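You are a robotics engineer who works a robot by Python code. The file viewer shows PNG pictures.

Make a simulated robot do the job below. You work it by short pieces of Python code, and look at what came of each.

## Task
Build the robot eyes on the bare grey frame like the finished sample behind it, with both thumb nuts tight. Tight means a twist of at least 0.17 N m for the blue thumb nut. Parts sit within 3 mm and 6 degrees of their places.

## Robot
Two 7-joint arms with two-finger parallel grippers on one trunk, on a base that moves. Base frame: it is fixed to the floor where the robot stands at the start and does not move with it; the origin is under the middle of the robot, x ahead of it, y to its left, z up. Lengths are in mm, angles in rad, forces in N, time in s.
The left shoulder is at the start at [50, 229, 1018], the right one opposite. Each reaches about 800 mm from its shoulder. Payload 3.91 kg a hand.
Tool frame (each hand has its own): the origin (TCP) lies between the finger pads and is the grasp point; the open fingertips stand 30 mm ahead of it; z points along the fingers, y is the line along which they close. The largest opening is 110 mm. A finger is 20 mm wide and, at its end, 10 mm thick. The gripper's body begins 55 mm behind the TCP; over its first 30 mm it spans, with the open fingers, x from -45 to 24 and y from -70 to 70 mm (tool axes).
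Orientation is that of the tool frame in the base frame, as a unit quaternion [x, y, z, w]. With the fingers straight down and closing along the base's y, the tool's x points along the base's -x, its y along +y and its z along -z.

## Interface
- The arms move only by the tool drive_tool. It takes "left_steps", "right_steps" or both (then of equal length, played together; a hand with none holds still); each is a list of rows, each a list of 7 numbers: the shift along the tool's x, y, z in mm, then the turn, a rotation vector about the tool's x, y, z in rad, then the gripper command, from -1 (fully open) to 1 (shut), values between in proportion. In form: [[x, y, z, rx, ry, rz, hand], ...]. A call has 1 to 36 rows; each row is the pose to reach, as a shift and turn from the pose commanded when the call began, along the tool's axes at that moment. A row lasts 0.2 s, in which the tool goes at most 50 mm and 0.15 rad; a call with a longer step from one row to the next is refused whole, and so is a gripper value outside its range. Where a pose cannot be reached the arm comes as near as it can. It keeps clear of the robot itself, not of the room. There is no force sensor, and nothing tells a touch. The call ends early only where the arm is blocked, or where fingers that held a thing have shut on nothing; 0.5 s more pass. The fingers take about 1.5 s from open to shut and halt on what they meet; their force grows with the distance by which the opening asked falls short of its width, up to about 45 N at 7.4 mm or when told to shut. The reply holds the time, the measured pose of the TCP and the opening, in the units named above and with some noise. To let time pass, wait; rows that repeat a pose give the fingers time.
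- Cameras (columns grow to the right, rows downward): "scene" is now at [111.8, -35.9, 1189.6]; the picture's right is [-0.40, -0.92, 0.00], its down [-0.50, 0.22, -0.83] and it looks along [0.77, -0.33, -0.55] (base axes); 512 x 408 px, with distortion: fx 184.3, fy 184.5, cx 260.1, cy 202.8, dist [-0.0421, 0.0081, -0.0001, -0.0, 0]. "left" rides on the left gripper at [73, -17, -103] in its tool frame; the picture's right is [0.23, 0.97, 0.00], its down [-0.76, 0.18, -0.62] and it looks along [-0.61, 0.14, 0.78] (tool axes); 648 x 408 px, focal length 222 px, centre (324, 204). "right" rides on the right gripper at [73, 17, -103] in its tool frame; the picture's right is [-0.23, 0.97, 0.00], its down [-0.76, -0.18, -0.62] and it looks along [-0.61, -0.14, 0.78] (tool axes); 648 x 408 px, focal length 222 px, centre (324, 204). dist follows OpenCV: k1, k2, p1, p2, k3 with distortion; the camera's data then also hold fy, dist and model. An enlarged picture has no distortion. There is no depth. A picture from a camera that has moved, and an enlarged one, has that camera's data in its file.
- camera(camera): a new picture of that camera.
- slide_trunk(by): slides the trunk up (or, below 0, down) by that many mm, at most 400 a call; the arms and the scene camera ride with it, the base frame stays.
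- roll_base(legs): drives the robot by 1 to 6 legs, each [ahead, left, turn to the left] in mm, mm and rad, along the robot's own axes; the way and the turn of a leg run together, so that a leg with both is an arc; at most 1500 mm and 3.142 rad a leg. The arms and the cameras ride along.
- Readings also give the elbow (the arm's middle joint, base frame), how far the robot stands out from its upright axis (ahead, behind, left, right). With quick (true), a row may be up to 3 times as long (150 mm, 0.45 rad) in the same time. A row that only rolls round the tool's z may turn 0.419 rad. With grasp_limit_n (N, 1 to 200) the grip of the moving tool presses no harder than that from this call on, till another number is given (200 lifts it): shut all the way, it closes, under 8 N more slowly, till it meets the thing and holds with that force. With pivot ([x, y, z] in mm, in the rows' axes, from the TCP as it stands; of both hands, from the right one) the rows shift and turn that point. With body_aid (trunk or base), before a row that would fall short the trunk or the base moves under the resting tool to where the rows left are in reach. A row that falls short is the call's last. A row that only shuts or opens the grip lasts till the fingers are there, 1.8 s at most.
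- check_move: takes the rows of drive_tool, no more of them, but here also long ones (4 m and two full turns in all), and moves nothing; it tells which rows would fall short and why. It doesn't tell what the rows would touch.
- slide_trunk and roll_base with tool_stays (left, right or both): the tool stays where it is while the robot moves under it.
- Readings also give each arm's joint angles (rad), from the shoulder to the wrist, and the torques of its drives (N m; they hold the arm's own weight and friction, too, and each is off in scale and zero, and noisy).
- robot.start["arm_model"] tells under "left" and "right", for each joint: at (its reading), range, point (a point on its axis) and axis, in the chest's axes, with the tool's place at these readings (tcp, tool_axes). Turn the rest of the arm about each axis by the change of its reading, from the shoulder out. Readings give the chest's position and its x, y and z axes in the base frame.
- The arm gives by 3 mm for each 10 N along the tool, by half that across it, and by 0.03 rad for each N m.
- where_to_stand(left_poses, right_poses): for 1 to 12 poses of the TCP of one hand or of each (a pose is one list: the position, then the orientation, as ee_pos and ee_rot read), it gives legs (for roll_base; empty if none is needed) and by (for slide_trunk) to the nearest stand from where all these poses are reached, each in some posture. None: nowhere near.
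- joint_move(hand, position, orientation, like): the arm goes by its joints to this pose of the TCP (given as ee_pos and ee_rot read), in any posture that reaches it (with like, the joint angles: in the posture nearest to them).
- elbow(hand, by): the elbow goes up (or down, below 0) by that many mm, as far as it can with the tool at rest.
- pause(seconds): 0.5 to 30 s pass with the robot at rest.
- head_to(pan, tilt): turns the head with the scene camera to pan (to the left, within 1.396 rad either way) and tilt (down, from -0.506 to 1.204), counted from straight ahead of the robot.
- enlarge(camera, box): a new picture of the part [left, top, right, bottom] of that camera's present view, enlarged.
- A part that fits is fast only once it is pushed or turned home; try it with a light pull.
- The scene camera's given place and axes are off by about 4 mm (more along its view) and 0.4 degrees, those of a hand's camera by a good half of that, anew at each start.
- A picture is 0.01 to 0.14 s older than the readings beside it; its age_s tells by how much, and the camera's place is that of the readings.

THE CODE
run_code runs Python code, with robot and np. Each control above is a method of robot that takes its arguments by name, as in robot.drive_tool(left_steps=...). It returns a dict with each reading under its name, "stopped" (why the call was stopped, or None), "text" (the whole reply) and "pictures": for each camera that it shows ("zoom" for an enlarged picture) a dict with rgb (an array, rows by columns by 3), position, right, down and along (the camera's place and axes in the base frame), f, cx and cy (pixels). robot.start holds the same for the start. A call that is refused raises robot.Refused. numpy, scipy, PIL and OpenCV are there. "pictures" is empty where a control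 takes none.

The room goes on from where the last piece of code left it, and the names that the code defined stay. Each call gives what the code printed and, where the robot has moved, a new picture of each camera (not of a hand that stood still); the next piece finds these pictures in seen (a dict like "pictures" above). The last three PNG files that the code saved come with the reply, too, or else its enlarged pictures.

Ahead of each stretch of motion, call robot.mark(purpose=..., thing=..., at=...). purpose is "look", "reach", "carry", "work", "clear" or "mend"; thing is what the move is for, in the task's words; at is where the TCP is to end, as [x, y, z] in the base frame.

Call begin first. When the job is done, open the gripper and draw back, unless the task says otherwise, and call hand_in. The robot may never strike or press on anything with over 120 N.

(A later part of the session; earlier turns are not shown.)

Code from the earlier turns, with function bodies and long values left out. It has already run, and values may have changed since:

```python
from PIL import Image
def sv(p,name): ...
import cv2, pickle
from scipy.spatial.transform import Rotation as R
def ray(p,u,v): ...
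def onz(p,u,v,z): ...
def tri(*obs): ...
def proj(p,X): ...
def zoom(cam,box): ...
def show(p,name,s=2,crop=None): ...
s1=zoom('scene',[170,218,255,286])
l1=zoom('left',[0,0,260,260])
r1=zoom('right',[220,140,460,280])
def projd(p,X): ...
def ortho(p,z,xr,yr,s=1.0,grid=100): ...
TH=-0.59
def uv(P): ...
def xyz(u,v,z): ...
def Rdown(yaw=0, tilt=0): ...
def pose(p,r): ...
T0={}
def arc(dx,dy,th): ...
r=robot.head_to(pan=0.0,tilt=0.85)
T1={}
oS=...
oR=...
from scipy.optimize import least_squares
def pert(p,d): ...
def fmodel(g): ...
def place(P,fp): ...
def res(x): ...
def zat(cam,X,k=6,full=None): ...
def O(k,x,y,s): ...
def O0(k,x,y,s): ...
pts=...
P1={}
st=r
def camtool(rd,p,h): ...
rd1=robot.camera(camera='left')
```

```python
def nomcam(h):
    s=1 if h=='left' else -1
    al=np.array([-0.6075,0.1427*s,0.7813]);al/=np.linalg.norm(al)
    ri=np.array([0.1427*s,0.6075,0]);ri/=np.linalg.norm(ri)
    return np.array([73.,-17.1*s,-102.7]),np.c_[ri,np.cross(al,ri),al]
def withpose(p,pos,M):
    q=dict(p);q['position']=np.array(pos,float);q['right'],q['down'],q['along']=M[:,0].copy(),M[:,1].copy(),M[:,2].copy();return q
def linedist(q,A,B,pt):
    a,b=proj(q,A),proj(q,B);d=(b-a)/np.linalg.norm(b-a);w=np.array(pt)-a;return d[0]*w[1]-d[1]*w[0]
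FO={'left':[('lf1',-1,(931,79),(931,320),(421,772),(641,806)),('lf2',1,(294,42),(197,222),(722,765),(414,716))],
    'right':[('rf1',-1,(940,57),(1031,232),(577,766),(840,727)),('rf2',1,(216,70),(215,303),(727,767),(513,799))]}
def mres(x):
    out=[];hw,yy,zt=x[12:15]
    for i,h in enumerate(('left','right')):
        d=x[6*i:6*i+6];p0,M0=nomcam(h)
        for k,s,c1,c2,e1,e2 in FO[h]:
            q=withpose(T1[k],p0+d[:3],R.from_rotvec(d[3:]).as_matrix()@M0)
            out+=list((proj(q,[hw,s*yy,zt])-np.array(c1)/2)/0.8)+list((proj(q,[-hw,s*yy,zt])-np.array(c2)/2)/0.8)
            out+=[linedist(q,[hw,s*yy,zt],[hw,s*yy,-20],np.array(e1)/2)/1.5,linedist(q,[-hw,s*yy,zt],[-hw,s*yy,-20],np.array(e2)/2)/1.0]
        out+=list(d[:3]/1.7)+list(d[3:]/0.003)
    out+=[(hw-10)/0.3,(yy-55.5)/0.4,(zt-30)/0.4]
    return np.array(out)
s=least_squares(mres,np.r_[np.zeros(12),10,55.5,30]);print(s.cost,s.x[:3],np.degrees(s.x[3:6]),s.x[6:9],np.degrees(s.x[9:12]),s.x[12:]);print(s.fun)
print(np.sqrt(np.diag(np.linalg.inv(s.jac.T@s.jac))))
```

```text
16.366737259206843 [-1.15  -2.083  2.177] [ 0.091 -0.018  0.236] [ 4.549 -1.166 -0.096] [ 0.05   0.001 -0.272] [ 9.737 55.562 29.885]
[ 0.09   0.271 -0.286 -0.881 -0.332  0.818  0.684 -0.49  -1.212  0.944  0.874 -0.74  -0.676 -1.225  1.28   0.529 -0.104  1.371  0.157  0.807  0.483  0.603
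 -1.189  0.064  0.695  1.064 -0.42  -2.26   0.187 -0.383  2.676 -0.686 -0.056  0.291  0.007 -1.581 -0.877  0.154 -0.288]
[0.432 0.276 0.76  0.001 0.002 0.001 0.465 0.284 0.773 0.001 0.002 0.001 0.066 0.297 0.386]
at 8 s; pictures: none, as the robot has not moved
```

```python
OBS=[]   # (cam, stationkey, name, xn, yn, sigma_n)
STN={}
def axes(p):
    M=np.c_[p['right'],p['down'],p['along']];u_,_,v_=np.linalg.svd(M);return u_@v_
def skey(cam,p): return (cam,)+tuple(np.round(p['position'],1).tolist())+tuple(np.round(p['along'],4).tolist())
def addobs(cam,p,name,x,y,s=1.0,sig=0.6):
    k=skey(cam,p);STN.setdefault(k,(np.array(p['position'],float),axes(p)))
    OBS.append((cam,k,name,(x/s-p['cx'])/p['f'],(y/s-p['cy'])/p['f'],sig/p['f']))
def camof(p):
    for d in (T0,T1):
        for k,v in d.items():
            if v is p: return 'left' if k[0]=='l' else 'right' if k[0]=='r' else 'scene'
for k,o in pts.items():
    for p,x,y in o: addobs(camof(p),p,k,x,y,sig=(1.5 if k.startswith('sv') else 0.6))
for k in oS: addobs('scene',T1['sF'],k,*oS[k],2); addobs('right',T1['rF'],k,*oR[k],2)
addobs('right',T1['rf2'],'nut1',1230,501,2);addobs('right',T1['rf2'],'pin1',1254,704,2,1)
addobs('right',T1['rf2'],'gold2',173,327,2);addobs('scene',T1['sF'],'gold2',726,73,2);addobs('left',T0['l3'],'gold2',407,243,1.5)
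for k,xy in dict(sFL=(75,230),sBL=(139.5,131),sFR=(380.5,275),sBR=(418.5,167)).items(): addobs('scene',s1,k,*xy,1,0.8)
for k,xy in dict(sFL=(305.5,162),sBL=(267.5,223)).items(): addobs('left',l1,k,*xy,1,0.8)
for k,xy in dict(sFR=(368,150),sBR=(321.5,233)).items(): addobs('right',r1,k,*xy,1,0.8)
addobs('left',T0['l4'],'sscr2',288,472,1.5);addobs('scene',T1['s'],'sscr2',262,348,2.2)
addobs('left',T0['l4'],'sv2',476,401,1.5,1);addobs('scene',T1['sServo'],'sv2',922,130,2);addobs('left',T1['ls'],'sv2',980,268,2);addobs('scene',T0['b'],'sv2',816,355,2)
FN=list(fmodel(np.zeros(13)).keys())
BA=dict(mount={c:np.zeros(6) for c in('scene','left','right')},st={},pt={},g=np.array([85,-25,49,726,72,812,36,800,15.4,-15.4,35.4,747,5.]),fp=np.r_[xyz(478,260,0)[:2],-0.584],fg=np.array([9.75,55.5,30]))
def apply6(pos,M,d): return pos+M@d[:3],M@R.from_rotvec(d[3:]).as_matrix()
def runBA(verbose=True):
    sk=[k for k in STN if any(o[1]==k for o in OBS)];names=sorted({o[2] for o in OBS if o[2] not in FN and len({q[1] for q in OBS if q[2]==o[2]})>1})
    for n in names:
        if n not in BA['pt']:
            BA['pt'][n]=tri(*[(withpose(dict(f=1,cx=0,cy=0),*STN[o[1]]),o[3],o[4]) for o in OBS if o[2]==n])[0]
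    alln=FN+names;idx={n:i for i,n in enumerate(alln)}
    grp={k:[o for o in OBS if o[1]==k and o[2] in idx] for k in sk}
    G={k:(np.array([idx[o[2]] for o in g],int),np.array([[o[3],o[4]] for o in g]).reshape(-1,2),np.array([o[5] for o in g])) for k,g in grp.items()}
    cams=('scene','left','right')
    x0=np.r_[np.concatenate([BA['mount'][c] for c in cams]),BA['g'],BA['fp'],BA['fg'],np.concatenate([BA['st'].get(k,np.zeros(6)) for k in sk]),np.concatenate([BA['pt'][n] for n in names])]
    def unpack(x):
        return {c:x[6*i:6*i+6] for i,c in enumerate(cams)},x[18:31],x[31:34],x[34:37],{k:x[37+6*i:43+6*i] for i,k in enumerate(sk)},x[37+6*len(sk):].reshape(-1,3)
    def f(x):
        mo,g,fp,fg,stn,P=unpack(x);m=fmodel(g)
        A=np.r_[place([m[n] for n in FN],fp),P];out=[]
        for k in sk:
            pos,M=apply6(*apply6(*STN[k],stn[k]),mo[k[0]]);i,xy,sg=G[k]
            c=(A[i]-pos)@M;out.append(((c[:,:2]/c[:,2:]-xy)/sg[:,None]).ravel())
        for k in sk: out+=[stn[k][:3]/0.6,stn[k][3:]/0.001]
        out+=[mo['scene'][:3]/3.5,mo['scene'][3:]/0.006]
        hw,yy,zt=fg
        for h in('left','right'):
            pos,M=apply6(*nomcam(h),mo[h])
            for k,s,c1,c2,e1,e2 in FO[h]:
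                q=withpose(T1[k],pos,M)
                out+=[(proj(q,[hw,s*yy,zt])-np.array(c1)/2)/1.0,(proj(q,[-hw,s*yy,zt])-np.array(c2)/2)/1.0,
                 [linedist(q,[hw,s*yy,zt],[hw,s*yy,-20],np.array(e1)/2)/2,linedist(q,[-hw,s*yy,zt],[-hw,s*yy,-20],np.array(e2)/2)/1.5]]
            out+=[mo[h][:3]/2.2,mo[h][3:]/0.004]
        out.append([(hw-10)/0.3,(yy-55.5)/0.4,(zt-30)/0.4])
        return np.concatenate(out)
    s=least_squares(f,x0,x_scale='jac',loss='soft_l1',f_scale=2.0)
    mo,g,fp,fg,stn,P=unpack(s.x);BA.update(mount=mo,g=g,fp=fp,fg=fg,st=stn);BA['pt'].update(dict(zip(names,P)))
    sd=np.sqrt(np.diag(np.linalg.inv(s.jac.T@s.jac)))
    if verbose:
        print('cost',round(s.cost,1),'n',len(s.fun)-len(s.x))
        for i,c in enumerate(cams):
            M=np.eye(3) if c=='scene' else nomcam(c)[1];print(c,M@mo[c][:3],np.degrees(M@mo[c][3:]),'sd',sd[6*i:6*i+3])
        print('g',g,'\nfp',uv([*fp[:2],0]),fp[2],sd[31:34],'fg',fg)
        j=0
        for k in sk:
            for o in grp[k]:
                if np.abs(s.fun[j:j+2]).max()>3: print('  outlier',k[:4],o[2],s.fun[j:j+2])
                j+=2
def cal(cam,p,usest=True):
    k=skey(cam,p);pos,M=np.array(p['position'],float),axes(p)
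    if usest and k in BA['st']: pos,M=apply6(pos,M,BA['st'][k])
    return withpose(p,*apply6(pos,M,BA['mount'][cam]))
import time;t0=time.time();runBA();print(time.time()-t0)
for k,v in BA['pt'].items(): print(k,uv(v))
for k,v in BA['st'].items(): print(k[:4],v[:3],v[3:]*1000)
```

```text
cost 33.7 n 143
scene [ 1.572 -0.237 -4.241] [-0.483  0.076 -0.01 ] sd [0.892 1.099 1.156]
left [-1.129 -2.08   2.282] [ 0.149 -0.042  0.166] sd [0.251 0.376 0.869]
right [ 4.521 -0.923  0.05 ] [ 0.097 -0.014 -0.186] sd [0.23  0.369 0.893]
g [ 84.953 -25.261  48.817 725.324  72.02  811.77   36.012 799.595  15.383 -15.527  35.039 746.819   5.095] 
fp [473.348 259.58    0.   ] -0.5812688548351784 [0.636 0.422 0.001] fg [ 9.737 55.557 29.957]
1.4461696147918701
browh [572.854 445.655 727.564]
eye1 [735.378 408.45  749.801]
eye2 [837.25  383.883 749.839]
gold [600.373 515.459 730.061]
gold2 [580.677 215.357 729.891]
horn [648.368 687.739 729.895]
hornpin [656.301 726.486 738.298]
link1 [ 446.041 -283.363  725.372]
link2 [ 480.525 -296.209  724.762]
link3 [ 515.01  -309.11   724.354]
nut1 [653.533 416.4   730.184]
nut2 [552.266 608.286 731.04 ]
pin1 [701.527 432.512 738.955]
pin2 [809.279 414.48  739.055]
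seye1 [741.221 175.202 800.324]
seye2 [804.231 209.526 800.496]
shaft [591.015 389.908 764.442]
snut [709.775 158.026 812.082]
spacer [672.379 531.396 751.571]
spin1 [760.618 138.802 781.25 ]
spin2 [791.749 155.905 781.131]
spin3 [823.962 172.954 780.768]
sscr [686.196 174.05  726.097]
sscr2 [835.248 254.836 725.583]
sv2 [678.745 306.096 775.358]
svFL [561.008 399.11  755.731]
svFR [561.673 379.556 755.281]
('scene', 321.1, 54.6, 1166.9) [-0.039 -0.017  0.044] [-0.426 -0.081 -0.067]
('left', 708.2, 39.2, 1029.5) [-0.141  0.009  0.278] [ 0.395  0.205 -0.878]
('scene', 111.8, -35.9, 1189.6) [ 0.084  0.01  -0.152] [0.227 0.118 0.062]
('right', 394.8, -114.8, 1026.9) [-0.068 -0.637 -0.028] [ 0.302 -0.322  0.22 ]
('left', 449.6, 184.4, 1028.9) [-0.256  0.381 -0.169] [-0.437 -0.503 -0.45 ]
('right', 257.3, -108.1, 1025.9) [ 0.158  0.144 -0.046] [-0.165  0.155  0.032]
at 8 s; pictures: none, as the robot has not moved
```

```python
from scipy.ndimage import map_coordinates, gaussian_filter, gaussian_filter1d
from scipy.spatial.transform import Slerp
def seg(a,b,n=12,m=0.1): 
    t=np.linspace(m,1-m,n)[:,None];return np.array(a,float)*(1-t)+np.array(b,float)*t
def circ(c,r,a0=0,a1=360,n=32):
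    a=np.radians(np.linspace(a0,a1,n));return np.array(c,float)+np.c_[r*np.cos(a),r*np.sin(a),0*a]
def poly(P,close=True,n=12,m=0.1):
    P=list(P);return [seg(P[i],P[(i+1)%len(P)],n,m) for i in range(len(P)-(0 if close else 1))]
def rect(x0,x1,y0,y1,z,**k): return poly([(x0,y0,z),(x1,y0,z),(x1,y1,z),(x0,y1,z)],**k)
def put(C,u,v,z,yaw,tu=0,tv=0):
    Rm=(R.from_euler('z',TH)*R.from_rotvec([tu,tv,0])*R.from_euler('z',yaw)).as_matrix();o=xyz(u,v,z)
    return [c@Rm.T+o for c in C]
def overlay(p,C,name,s=2,crop=None,gain=1.0,found=None):
    im=p['rgb'] if gain==1 else (255*(p['rgb']/255.)**(1/gain)).astype(np.uint8)
    im=cv2.resize(im,None,fx=s,fy=s,interpolation=cv2.INTER_CUBIC)
    for c in C:
        q=proj(p,c)*s-0.5
        if np.abs(q).max()<1e5: cv2.polylines(im,[np.round(q*16).astype(np.int32)],False,(0,255,0),1,cv2.LINE_AA,4)
    if crop is not None: im=im[int(crop[1]*s):int(crop[3]*s),int(crop[0]*s):int(crop[2]*s)]
    if name: Image.fromarray(im).save(name)
    return im
def findedges(p,C,rng,thr=3.0):
    if '_g' not in p: p['_g']=gaussian_filter(np.sqrt(p['rgb'].astype(float)/255)*255,(0.8,0.8,0))
    g=p['_g'];H,W=g.shape[:2]
    Q=[proj(p,c) for c in C];T=np.concatenate([np.gradient(q,axis=0) for q in Q]);Q=np.concatenate(Q)
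    T/=np.linalg.norm(T,axis=1)[:,None]+1e-9;N=np.c_[-T[:,1],T[:,0]]
    t=np.arange(-rng-0.5,rng+0.51,0.25)
    pr=0
    for o in(-1.5,0,1.5):
        S=Q[:,None,:]+N[:,None,:]*t[None,:,None]+o*T[:,None,:]-0.5
        pr=pr+np.stack([map_coordinates(g[...,c],[S[...,1],S[...,0]],order=1,mode='nearest') for c in range(3)],-1)/3
    d=np.linalg.norm(gaussian_filter1d(pr,2,axis=1,order=1,mode='nearest'),axis=2)*4
    pk=np.zeros_like(d,bool);pk[:,1:-1]=(d[:,1:-1]>=d[:,:-2])&(d[:,1:-1]>d[:,2:])
    sc_=np.where(pk,np.sqrt(d)*np.exp(-0.5*(t/rng)**2),0);j=sc_.argmax(1);i=np.arange(len(Q))
    ok=(sc_[i,j]>0)&(d[i,j]>thr)&(Q[:,0]>3)&(Q[:,0]<W-3)&(Q[:,1]>3)&(Q[:,1]<H-3)
    return Q+N*t[j][:,None],N,ok
def edgefit(views,x0,sig,rngs=(10,6,3,2),verbose=True):
    # views: list of (picture, fn(x,picture)->curves); sig: prior sd per parameter (0: fixed)
    x0=np.array(x0,float);sig=np.array(sig,float);fr=sig>0;x=x0.copy()
    for rng in rngs:
        E=[findedges(p,fn(x,p),rng) for p,fn in views]
        def f(y):
            xx=x.copy();xx[fr]=y;out=[]
            for (p,fn),(F,N,ok) in zip(views,E):
                out.append((((proj(p,np.concatenate(fn(xx,p)))-F)*N).sum(1))[ok])
            return np.concatenate(out+[(y-x0[fr])/sig[fr]])
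        s=least_squares(f,x[fr],loss='cauchy',f_scale=max(0.6,rng/4),x_scale='jac');x[fr]=s.x
    if verbose: print('fit',x,'inl',int((np.abs(s.fun)<1).sum()),'/',len(s.fun),'med',round(float(np.median(np.abs(s.fun))),2))
    return x
def hexa(r,z,cx=0,ph=30): return poly([(cx+r*np.cos(np.radians(ph+60*i)),r*np.sin(np.radians(ph+60*i)),z) for i in range(6)],n=5,m=0.2)
# servo: origin at body centre bottom, +x towards the shaft
def servo_top(x,p=None): return put(rect(-x[4],x[4],-x[5],x[5],35.5)+hexa(x[6],44.5,x[7]),*x[:4])
pl=cal('left',T1['lServo'])
xs=edgefit([(pl,servo_top)],[581,389.7,720,0.025,20,10,3.8,10],[3,3,0,0.1,1,1,1,1])
overlay(pl,servo_top(xs),'a.png',1.5,gain=1.5)
AM=robot.start['arm_model']
def fk(h,q,full=False):
    m=AM[h];Rm=np.eye(3);t=np.zeros(3);pts_=[]
    for i in range(7):
        a=np.array(m['axis'][i]);a=a/np.linalg.norm(a);p=np.array(m['point'][i]);pts_.append(Rm@p+t)
        Ri=R.from_rotvec(a*(q[i]-m['at'][i])).as_matrix()
        t=t+Rm@(p-Ri@p);Rm=Rm@Ri
    P=Rm@np.array(m['tcp'])+t;A=Rm@np.array(m['tool_axes']).T
    return (P,A,pts_) if full else (P,A)
def fkw(rd,h):
    P,A=fk(h,rd[h+'_joint angles']);C=np.array(rd['chest axes']).T
    return C@P+np.array(rd['chest position']),C@A
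print(fkw(st,'left'),st['left_ee_pos'])
```

```text
fit [581.153 389.758 720.      0.009  19.858   9.873   4.032   9.961] inl 77 / 85 med 0.27
(array([780.152,  18.024, 925.568]), array([[-0.861,  0.508, -0.001],
       [ 0.508,  0.861,  0.001],
       [ 0.001,  0.   , -1.   ]])) [781.3, 15.9, 925.4]
at 8 s; pictures: a.png
```

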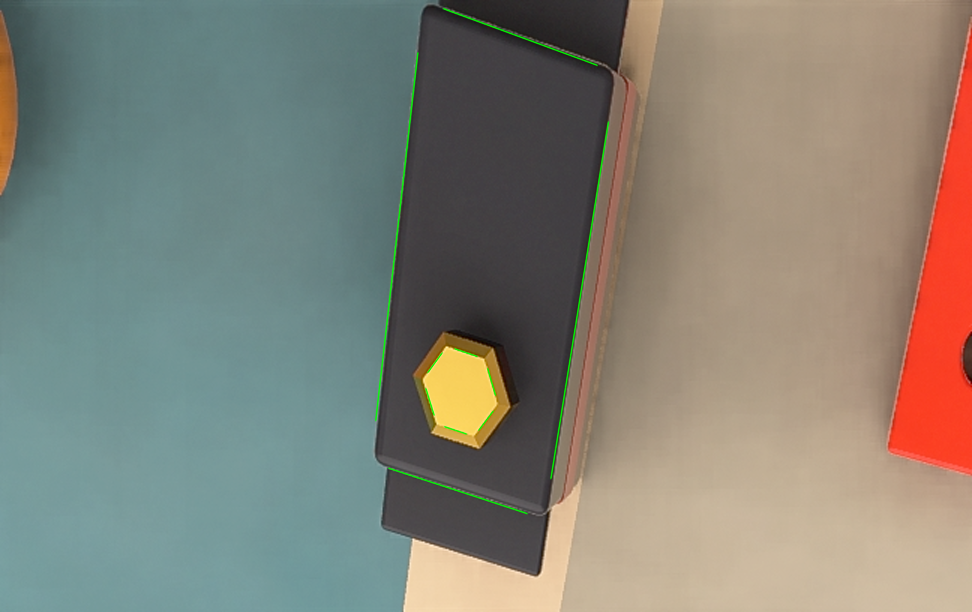

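```python
RD0=R.from_quat([0,1,0,0])
def Rw(w): return R.from_euler('z',TH+w[3])*R.from_euler('y',-w[4])*R.from_euler('x',w[5])*RD0
def tow(P,Rm,width,yaw_near=0):
    a,b,c=(Rm*RD0.inv()).as_euler('ZYX');y=a-TH;y=yaw_near+(y-yaw_near+np.pi)%(2*np.pi)-np.pi
    return np.r_[uv(P),y,-b,c,width]
def meas(rd,h,yaw_near=0): return tow(rd[h+'_ee_pos'],R.from_quat(rd[h+'_ee_rot']),rd[h+'_grip_width'],yaw_near)
def toolfromcam(h,p,usest=False):
    pos,M=np.array(p['position'],float),axes(p);k=skey(h,p)
    if usest and k in BA['st']: pos,M=apply6(pos,M,BA['st'][k])
    p0,M0=nomcam(h);Rt=M@M0.T;return pos-Rt@p0,R.from_matrix(Rt)
CMD={}
for h,k in(('left','lA'),('right','rF')):
    a=meas(st,h);b=tow(*toolfromcam(h,T1[k]),110);CMD[h]=np.r_[(a[:3]+b[:3])/2,b[3:6],110];print(CMD[h])
def plan(h,W,v=170,w=0.68,sm=0.5):
    W=[CMD[h]]+[np.array(x,float) for x in W];vs=v if isinstance(v,(list,tuple)) else [v]*(len(W)-1)
    T=[0]
    for a,b,vv in zip(W[:-1],W[1:],vs): T.append(T[-1]+max(np.linalg.norm(b[:3]-a[:3])/vv,np.linalg.norm(b[3:6]-a[3:6])/w,abs(b[6]-a[6])/75,0.05))
    W=np.array(W);n=int(np.ceil((T[-1]+sm)/0.2-1e-9));T=np.array(T)*(n*0.2-sm)/T[-1]
    out=[]
    for i in range(1,n+1):
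        ts=np.linspace(i*0.2-sm,i*0.2,21);out.append([np.interp(ts,T,W[:,j]).mean() for j in range(7)])
    out[-1]=W[-1];return np.array(out)
def rows(w0,Pth):
    R0=Rw(w0);p0=xyz(*w0[:3]);out=[]
    for x in Pth:
        out.append([float(a) for a in np.r_[R0.inv().apply(xyz(*x[:3])-p0),(R0.inv()*Rw(x)).as_rotvec(),np.clip(1-2*x[6]/110,-1,1)]])
    return out
LOG=[]
def report(h,rd):
    m=meas(rd,h,CMD[h][3]);print(h,'t',rd['t'],'cmd',CMD[h],'\n  ee-cmd',(m-CMD[h])[:6],'width',m[6])
    if h in rd.get('pictures',{}): print('  cam-cmd',(tow(*toolfromcam(h,rd['pictures'][h]),0,CMD[h][3])-CMD[h])[:6])
    print('  q',rd[h+'_joint angles'],'tau',rd[h+'_joint torques'],'elbow',uv(rd[h+'_elbow']).round(),'chestz',rd['chest position'][2],'stopped',rd['stopped'])
def play(h,Pth,quiet=False,**kw):
    global last
    for i in range(0,len(Pth),36):
        P=Pth[i:i+36];rd=robot.drive_tool(**{h+'_steps':rows(CMD[h],P)},**kw);last=rd
        if rd['stopped']:
            print(rd['text']);CMD[h]=np.r_[meas(rd,h,P[-1][3])[:6],P[-1][6]];return rd
        CMD[h]=np.array(P[-1],float)
    LOG.append((h,CMD[h].copy(),{k:v for k,v in rd.items() if k!='pictures'}))
    if not quiet: report(h,rd)
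    extra=[l for l in rd['text'].split('\n') if l.split(':')[0] not in rd]
    if extra: print(extra)
    return rd
def go(h,W,v=170,w=0.68,sm=0.5,**kw): return play(h,plan(h,W,v,w,sm),**kw)
def chk(h,W):
    W=[np.array(x,float) for x in W];P=[];a=CMD[h]
    for b in W:
        n=int(np.ceil(max(abs(b[3]-a[3])/1.0,1e-3)));P+=[a+(b-a)*(i+1)/n for i in range(n)];a=b
    print(len(P),robot.check_move(**{h+'_steps':rows(CMD[h],P)})['text'])
def mark(purpose,thing,w): robot.mark(purpose=purpose,thing=thing,at=[float(round(x,1)) for x in xyz(*w[:3])])
def grip(h,width,**kw):
    w=CMD[h].copy();w[6]=width;return play(h,[w],**kw)
FY=BA['fp'][2]-TH
chk('left',[[581,390,810,0.01,0,0,40],[581,390,775,0.01,0,0,40],[581,390,880,0.01,0,0,40],[483,260,880,FY-np.pi,0,0,40],[483,260,780,FY-np.pi,0,0,40]])
mark('reach','servo',[581.1,389.8,775])
rd=go('left',[[581.1,389.8,850,0.01,0,0,50],[581.1,389.8,806,0.01,0,0,38]])
```

```text
[639.469 447.827 926.093   0.055  -0.      0.001 110.   ]
[464.983 111.346 924.197   0.058  -0.001   0.    110.   ]
8 left hand would fall short: row 7, 8 (row 7: joint 3, 5, 7 at its end (1 is at the shoulder); short by 8.0 mm and 0.908 rad; another posture of the arm reaches the last pose; with body_aid the robot looks for a place from which the rows are in reach)
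left t 9.9 cmd [581.1  389.8  806.     0.01   0.     0.    38.  ] 
  ee-cmd [-1.133 -0.517 -2.2    0.002 -0.006  0.   ] width 39.7
  q [1.377, 0.653, -1.393, 1.759, 1.433, -1.662, 1.044] tau [9.83, 0.2, 5.28, -0.53, 0.08, -0.04, -0.1] elbow [410. 637. 971.] chestz 1016.8 stopped None
at 10 s; pictures: scene, left
```

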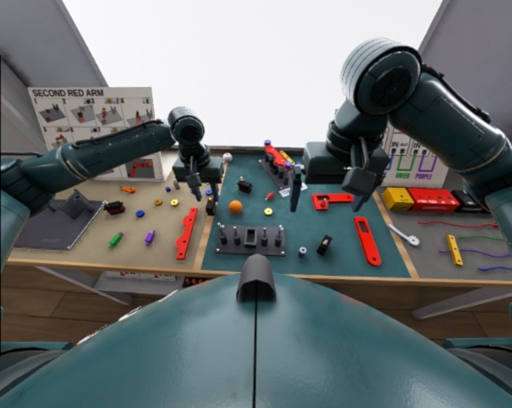

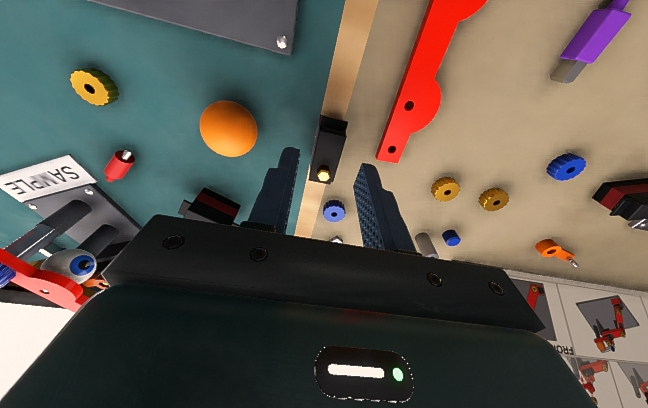

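```python
def rows(w0,Pth):
    R0=Rw(w0);p0=xyz(*w0[:3]);out=[];prev=np.zeros(3)
    for x in Pth:
        rv=(R0.inv()*Rw(x)).as_rotvec();a=np.linalg.norm(rv)
        if a>1e-6: rv=min([rv*(a+2*np.pi*k)/a for k in(-2,-1,0,1)],key=lambda c:np.linalg.norm(c-prev))
        prev=rv
        out.append([float(a) for a in np.r_[R0.inv().apply(xyz(*x[:3])-p0),rv,np.clip(1-2*x[6]/110,-1,1)]])
    return out
chk('left',[[581,390,775,0.01,0,0,40],[581,390,880,0.01,0,0,40],[483,260,880,FY-np.pi,0,0,40],[483,260,780,FY-np.pi,0,0,40]])
T2={}
full=seen['left'];print(tow(*toolfromcam('left',full),0),tow(fkw(rd,'left')[0],R.from_matrix(fkw(rd,'left')[1]),0))
for k,X in dict(sv=xyz(581,390,755),scr=place(fmodel(BA['g'])['sBL'],BA['fp']),nut1=BA['pt']['nut1'],gold=BA['pt']['gold'],gold2=BA['pt']['gold2'],horn=BA['pt']['horn'],nut2=BA['pt']['nut2'],browh=BA['pt']['browh'],sscr=BA['pt']['sscr']).items(): T2[k]=zat('left',X,6,full)
def patches(items,name,r=60,s=3,cols=3):
    # items: (label, calibrated picture, X); a cross marks the predicted place at the patch centre
    ims=[]
    for lab,p,X in items:
        c=proj(p,X);M=np.array([[s,0,-s*(c[0]-0.5)+r*s-0.5],[0,s,-s*(c[1]-0.5)+r*s-0.5]])
        im=cv2.warpAffine(p['rgb'],M,(2*r*s,2*r*s),flags=cv2.INTER_CUBIC)
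        cv2.drawMarker(im,(r*s,r*s),(0,255,0),cv2.MARKER_CROSS,12,1);cv2.putText(im,lab,(4,16),0,0.55,(255,255,0),1);ims.append(im)
    while len(ims)%cols: ims.append(np.zeros_like(ims[0]))
    Image.fromarray(np.vstack([np.hstack(ims[i:i+cols]) for i in range(0,len(ims),cols)])).save(name)
def PT(n): return place(fmodel(BA['g'])[n],BA['fp']) if n in FN else BA['pt'][n]
its=[(n,cal('left',T2[k]),PT(n)) for n,k in [('shaft','sv'),('sBL','scr'),('nut1','nut1'),('gold','gold'),('gold2','gold2'),('horn','horn'),('nut2','nut2'),('browh','browh'),('sscr','sscr')]]
patches(its,'a.png')
overlay(cal('left',T2['sv']),servo_top(xs),'b.png',1.5,gain=1.5)
show(T2['horn'],'c.png',1.5)
```

```text
7 every row is in reach
[579.37  390.176 805.287   0.009  -0.006   0.002   0.   ] [578.817 391.169 803.572   0.013  -0.005   0.003   0.   ]
at 10 s; pictures: scene, a.png, b.png, c.png
```

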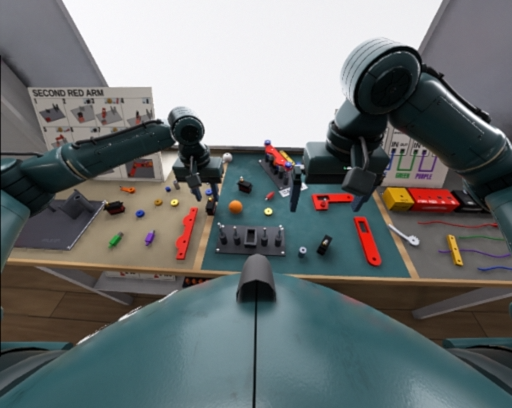

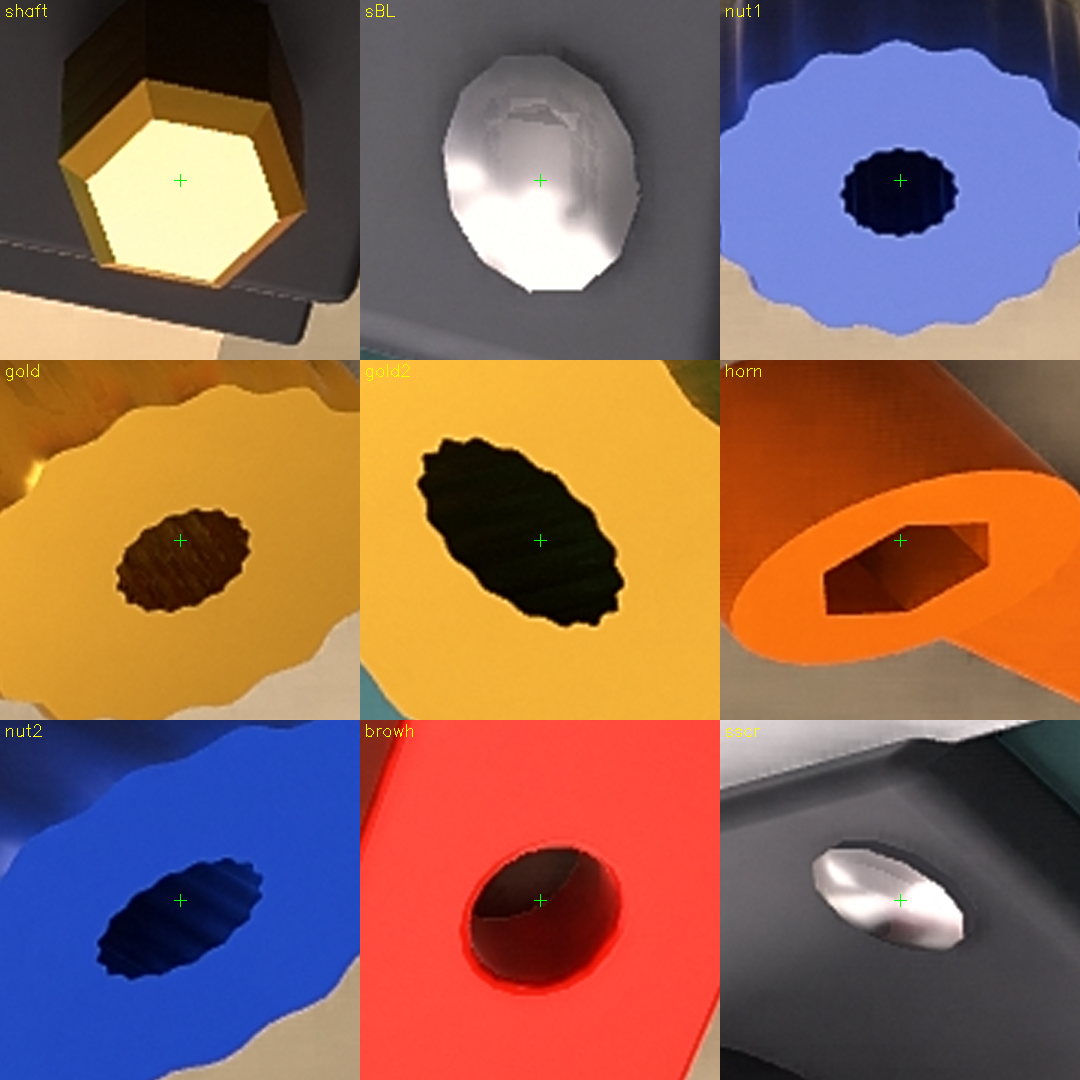

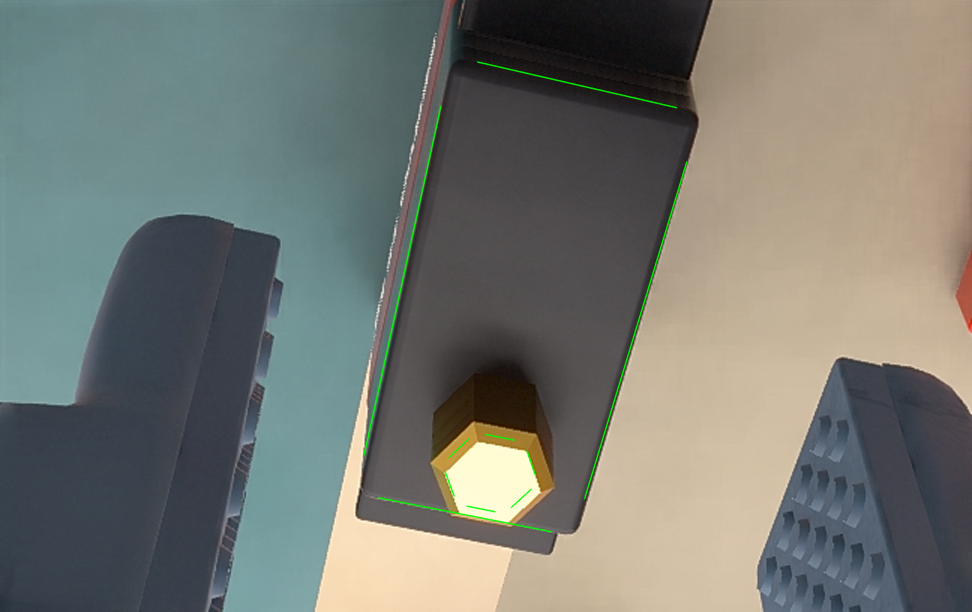

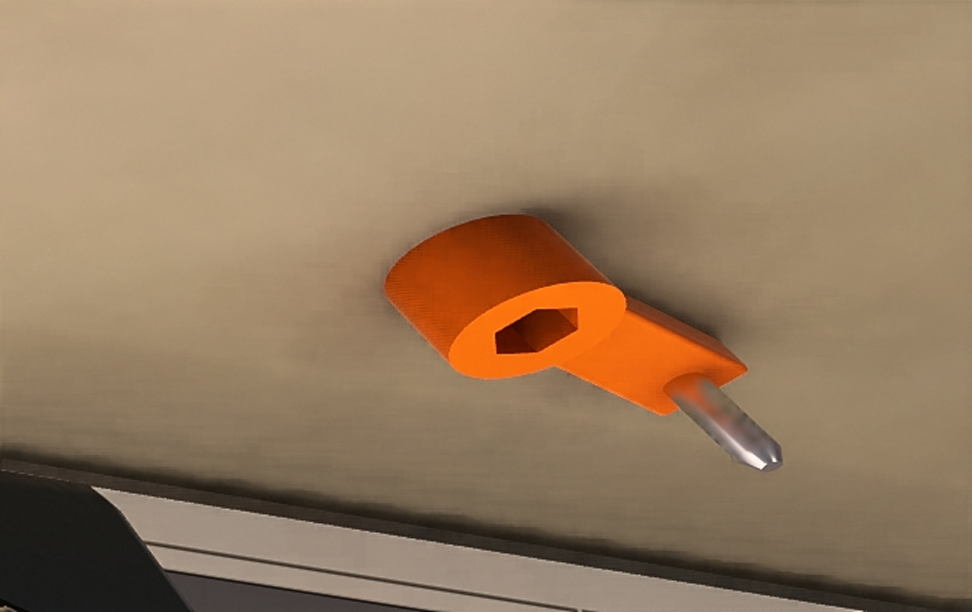

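```python
def addpatch(cam,items,raw,picks,r=60,s=3,cols=3,sig=0.7):
    for i,((n,p,X),pr,xy) in enumerate(zip(items,raw,picks)):
        if xy is None: continue
        c=proj(p,X)+(np.array(xy)-np.array([(2*(i%cols)+1)*r*s,(2*(i//cols)+1)*r*s]))/s
        addobs(cam,pr,n,c[0],c[1],1,sig*(2 if n[0]=='s' and n[1] in 'FBs' else 1))
addpatch('left',its,[T2[k] for k in('sv','scr','nut1','gold','gold2','horn','nut2','browh','sscr')],[(183,200),(541,173),(900,192),(183,560),(521,532),(907,568),(180,919),(544,918),(888,899)])
addobs('left',T2['horn'],'hornpin',771,465,1.5,1)
runBA()
for k in('shaft','horn','hornpin','nut1','nut2','gold','gold2','browh'): print(k,uv(PT(k)))
print(tow(*toolfromcam('left',T2['sv'],True),0))
mark('reach','servo',[582,389.8,776])
rd=go('left',[[582,389.7,776.3,0.009,0.004,0,38]],v=60)
T2['g0']=zat('left',xyz(578,390,750),5)
rd=grip('left',0,grasp_limit_n=35)
T2['g1']=zat('left',xyz(578,390,750),5)
print(tow(*toolfromcam('left',T2['g0']),0),tow(*toolfromcam('left',T2['g1']),0))
overlay(cal('left',T2['g0']),servo_top(xs),'a.png',1.5,gain=1.5);overlay(cal('left',T2['g1']),servo_top(xs),'b.png',1.5,gain=1.5)
T2['sg']=zat('scene',xyz(578,390,750));show(T2['sg'],'c.png',1.5)
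```

```text
cost 38.4 n 163
scene [ 1.52  -0.336 -4.386] [-0.478  0.084  0.046] sd [0.839 1.079 1.146]
left [-1.078 -2.193  2.314] [ 0.139 -0.065  0.117] sd [0.234 0.364 0.872]
right [ 4.564 -0.889 -0.034] [ 0.084 -0.015 -0.158] sd [0.222 0.363 0.896]
g [ 84.886 -25.281  48.677 725.933  71.984 812.223  35.995 800.056  15.373 -15.536  34.991 747.364   5.091] 
fp [473.229 259.618   0.   ] -0.5821153746564093 [0.557 0.379 0.001] fg [ 9.739 55.588 29.969]
shaft [591.256 390.01  764.889]
horn [648.196 686.737 731.486]
hornpin [655.898 724.139 740.991]
nut1 [653.727 416.495 730.424]
nut2 [552.524 608.58  730.815]
gold [600.631 515.44  730.53 ]
gold2 [580.527 215.419 730.266]
browh [573.146 445.705 727.923]
[579.336 390.115 804.728   0.011  -0.006   0.002   0.   ]
left t 11.2 cmd [582.    389.7   776.3     0.009   0.004   0.     38.   ] 
  ee-cmd [ 0.686 -0.883 -0.4    0.001 -0.     0.001] width 39.7
  q [1.326, 0.646, -1.415, 1.742, 1.375, -1.609, 1.033] tau [10.05, 0.39, 4.82, -0.39, -0.03, 0.01, -0.15] elbow [409. 636. 958.] chestz 1016.8 stopped None
left t 12.4 cmd [582.    389.7   776.3     0.009   0.004   0.      0.   ] 
  ee-cmd [ 0.547 -0.856 -0.4    0.001 -0.     0.001] width 18.9
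  q [1.326, 0.646, -1.415, 1.742, 1.375, -1.607, 1.033] tau [10.38, 0.4, 5.26, -0.79, 0.06, -0.01, -0.17] elbow [409. 634. 960.] chestz 1016.8 stopped None
[582.698 389.395 775.006   0.011   0.004   0.001   0.   ] [582.606 389.375 775.031   0.01    0.004   0.      0.   ]
at 12 s; pictures: scene, left, a.png, b.png, c.png
```

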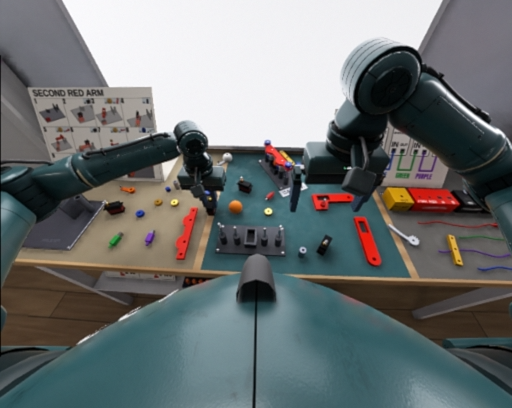

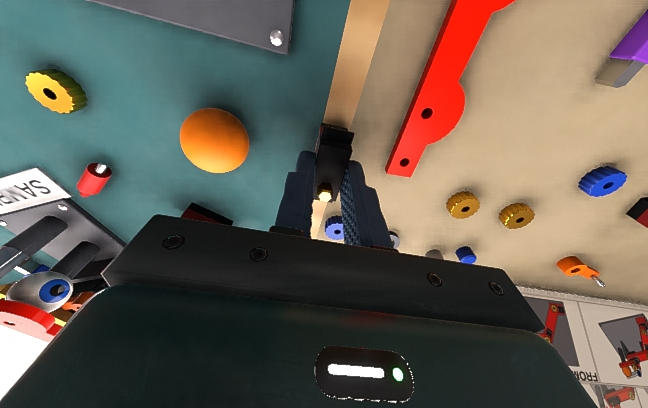

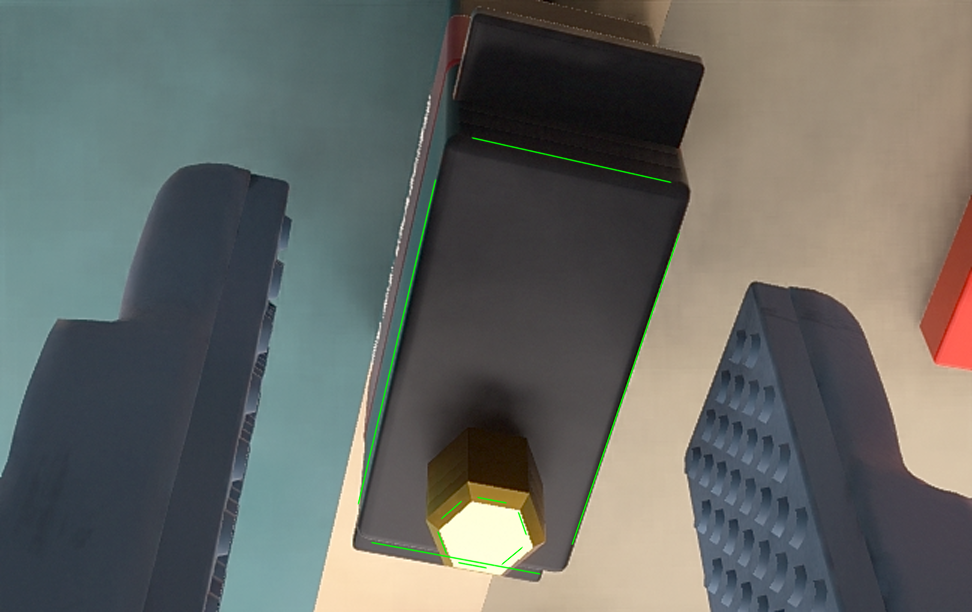

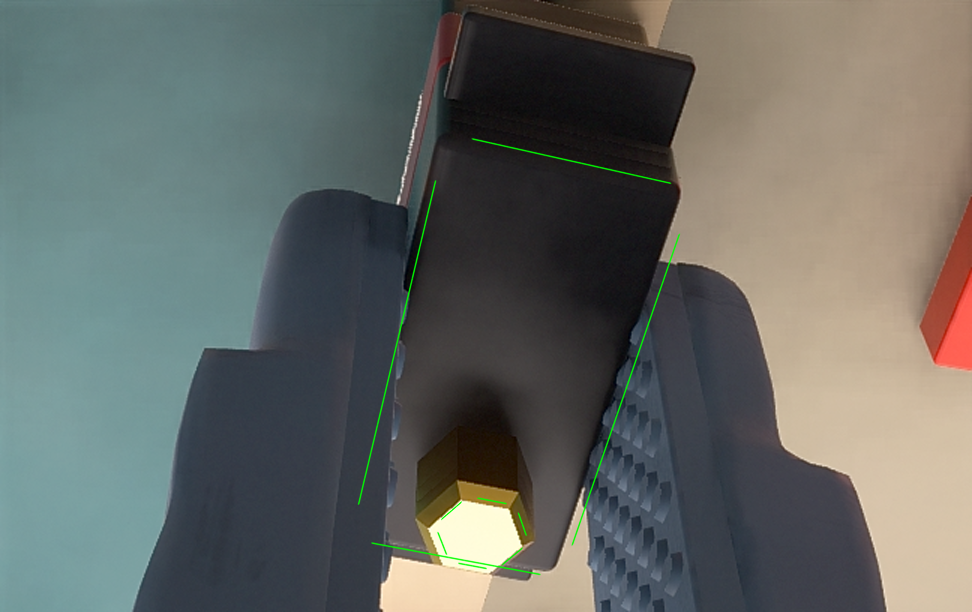

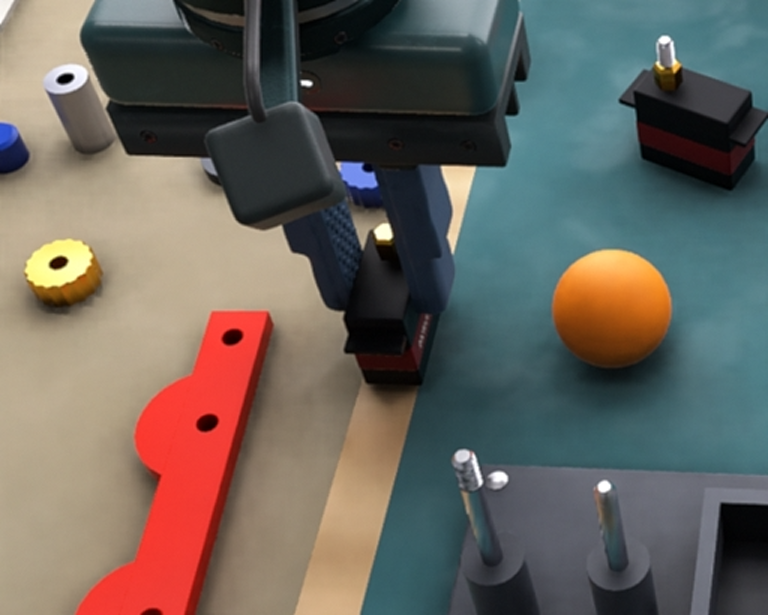

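```python
def stretch(h,P,n):
    P=np.vstack([CMD[h],P]);t=np.linspace(0,len(P)-1,n+1)[1:]
    return np.array([np.interp(t,np.arange(len(P)),P[:,j]) for j in range(7)]).T
def play2(PL,PR,**kw):
    global last
    n=max(len(PL),len(PR));pad=lambda P:np.vstack([P]+[P[-1:]]*(n-len(P)));PL,PR=pad(PL),pad(PR)
    for i in range(0,n,36):
        a,b=PL[i:i+36],PR[i:i+36]
        rd=robot.drive_tool(left_steps=rows(CMD['left'],a),right_steps=rows(CMD['right'],b),**kw);last=rd
        if rd['stopped']:
            print(rd['text'])
            for h,P in(('left',a),('right',b)): CMD[h]=np.r_[meas(rd,h,P[-1][3])[:6],P[-1][6]]
            return rd
        CMD['left'],CMD['right']=a[-1].copy(),b[-1].copy()
    for h in('left','right'): report(h,rd);LOG.append((h,CMD[h].copy(),{k:v for k,v in rd.items() if k!='pictures'}))
    return rd
def FP(a,b,z=0): return uv(place([a,b,z],BA['fp']))
FY=BA['fp'][2]-TH
pc=FP(9.75,0);print(pc,FY)
tgt=[pc[0]-1.2,pc[1],812,FY-np.pi,0.004,0,0]
PL=plan('left',[[582,389.7,810,0.009,0.004,0,0],[572,378,885,-0.6,0.004,0,0],[pc[0]+2,pc[1]+3,885,FY-np.pi+0.1,0.004,0,0],[pc[0]-1.2,pc[1],868,FY-np.pi,0.004,0,0],tgt],v=[110,170,170,100,80],w=0.72)
PR=plan('right',[[478,-250,900,-0.3,0,0,50],[480.5,-296,830,-0.356,0,0,34]],v=200)
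print(len(PL),len(PR))
chk('right',[PR[-1],[480.5,-296,752,-0.356,0,0,34],[480.5,-296,870,-0.356,0,0,34],[514,260,870,1.57,0,0,0],[514,260,800,1.57,0,0,0]])
```

```text
[482.979 259.695   0.   ] 0.00788462534359069
30 14
6 every row is in reach
at 12 s; pictures: scene
```

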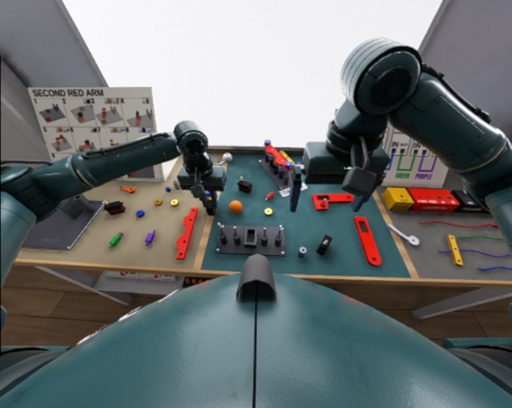

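```python
mark('carry','servo',[pc[0]-1.2,pc[1],780])
rd=play2(PL,PR)
T3={};full=robot.camera(camera='left')['pictures']['left']
print(tow(*toolfromcam('left',full),0,-3))
T3['g']=zat('left',xyz(490,260,770),4,full)
T3['f']=zat('left',xyz(490,260,760),1.8,full)
T3['s']=zat('scene',xyz(475,260,760))
show(T3['g'],'a.png',2);show(T3['f'],'b.png',2);show(T3['s'],'c.png',2)
```

```text
left t 18.7 cmd [481.779 259.695 812.     -3.134   0.004   0.      0.   ] 
  ee-cmd [-0.456  0.118 -0.7    0.004 -0.002  0.001] width 18.9
  q [1.422, 0.365, -1.478, 1.977, 1.461, -1.662, -1.583] tau [9.41, -0.6, 5.04, -0.62, 0.0, 0.05, -0.11] elbow [451. 559. 975.] chestz 1017.6 stopped None
right t 18.7 cmd [ 480.5   -296.     830.      -0.356    0.       0.      34.   ] 
  ee-cmd [-2.535  0.938  0.2   -0.004  0.001  0.003] width 35.1
  q [1.379, 1.738, -1.403, 1.817, 1.599, -1.539, 0.496] tau [4.96, 2.3, 7.0, -0.63, 0.13, -0.04, 0.0] elbow [ 175. -314. 1029.] chestz 1017.6 stopped None
[481.808 259.247 811.793  -3.131   0.002  -0.001   0.   ]
at 19 s; pictures: scene, right, left, a.png, b.png, c.png
```

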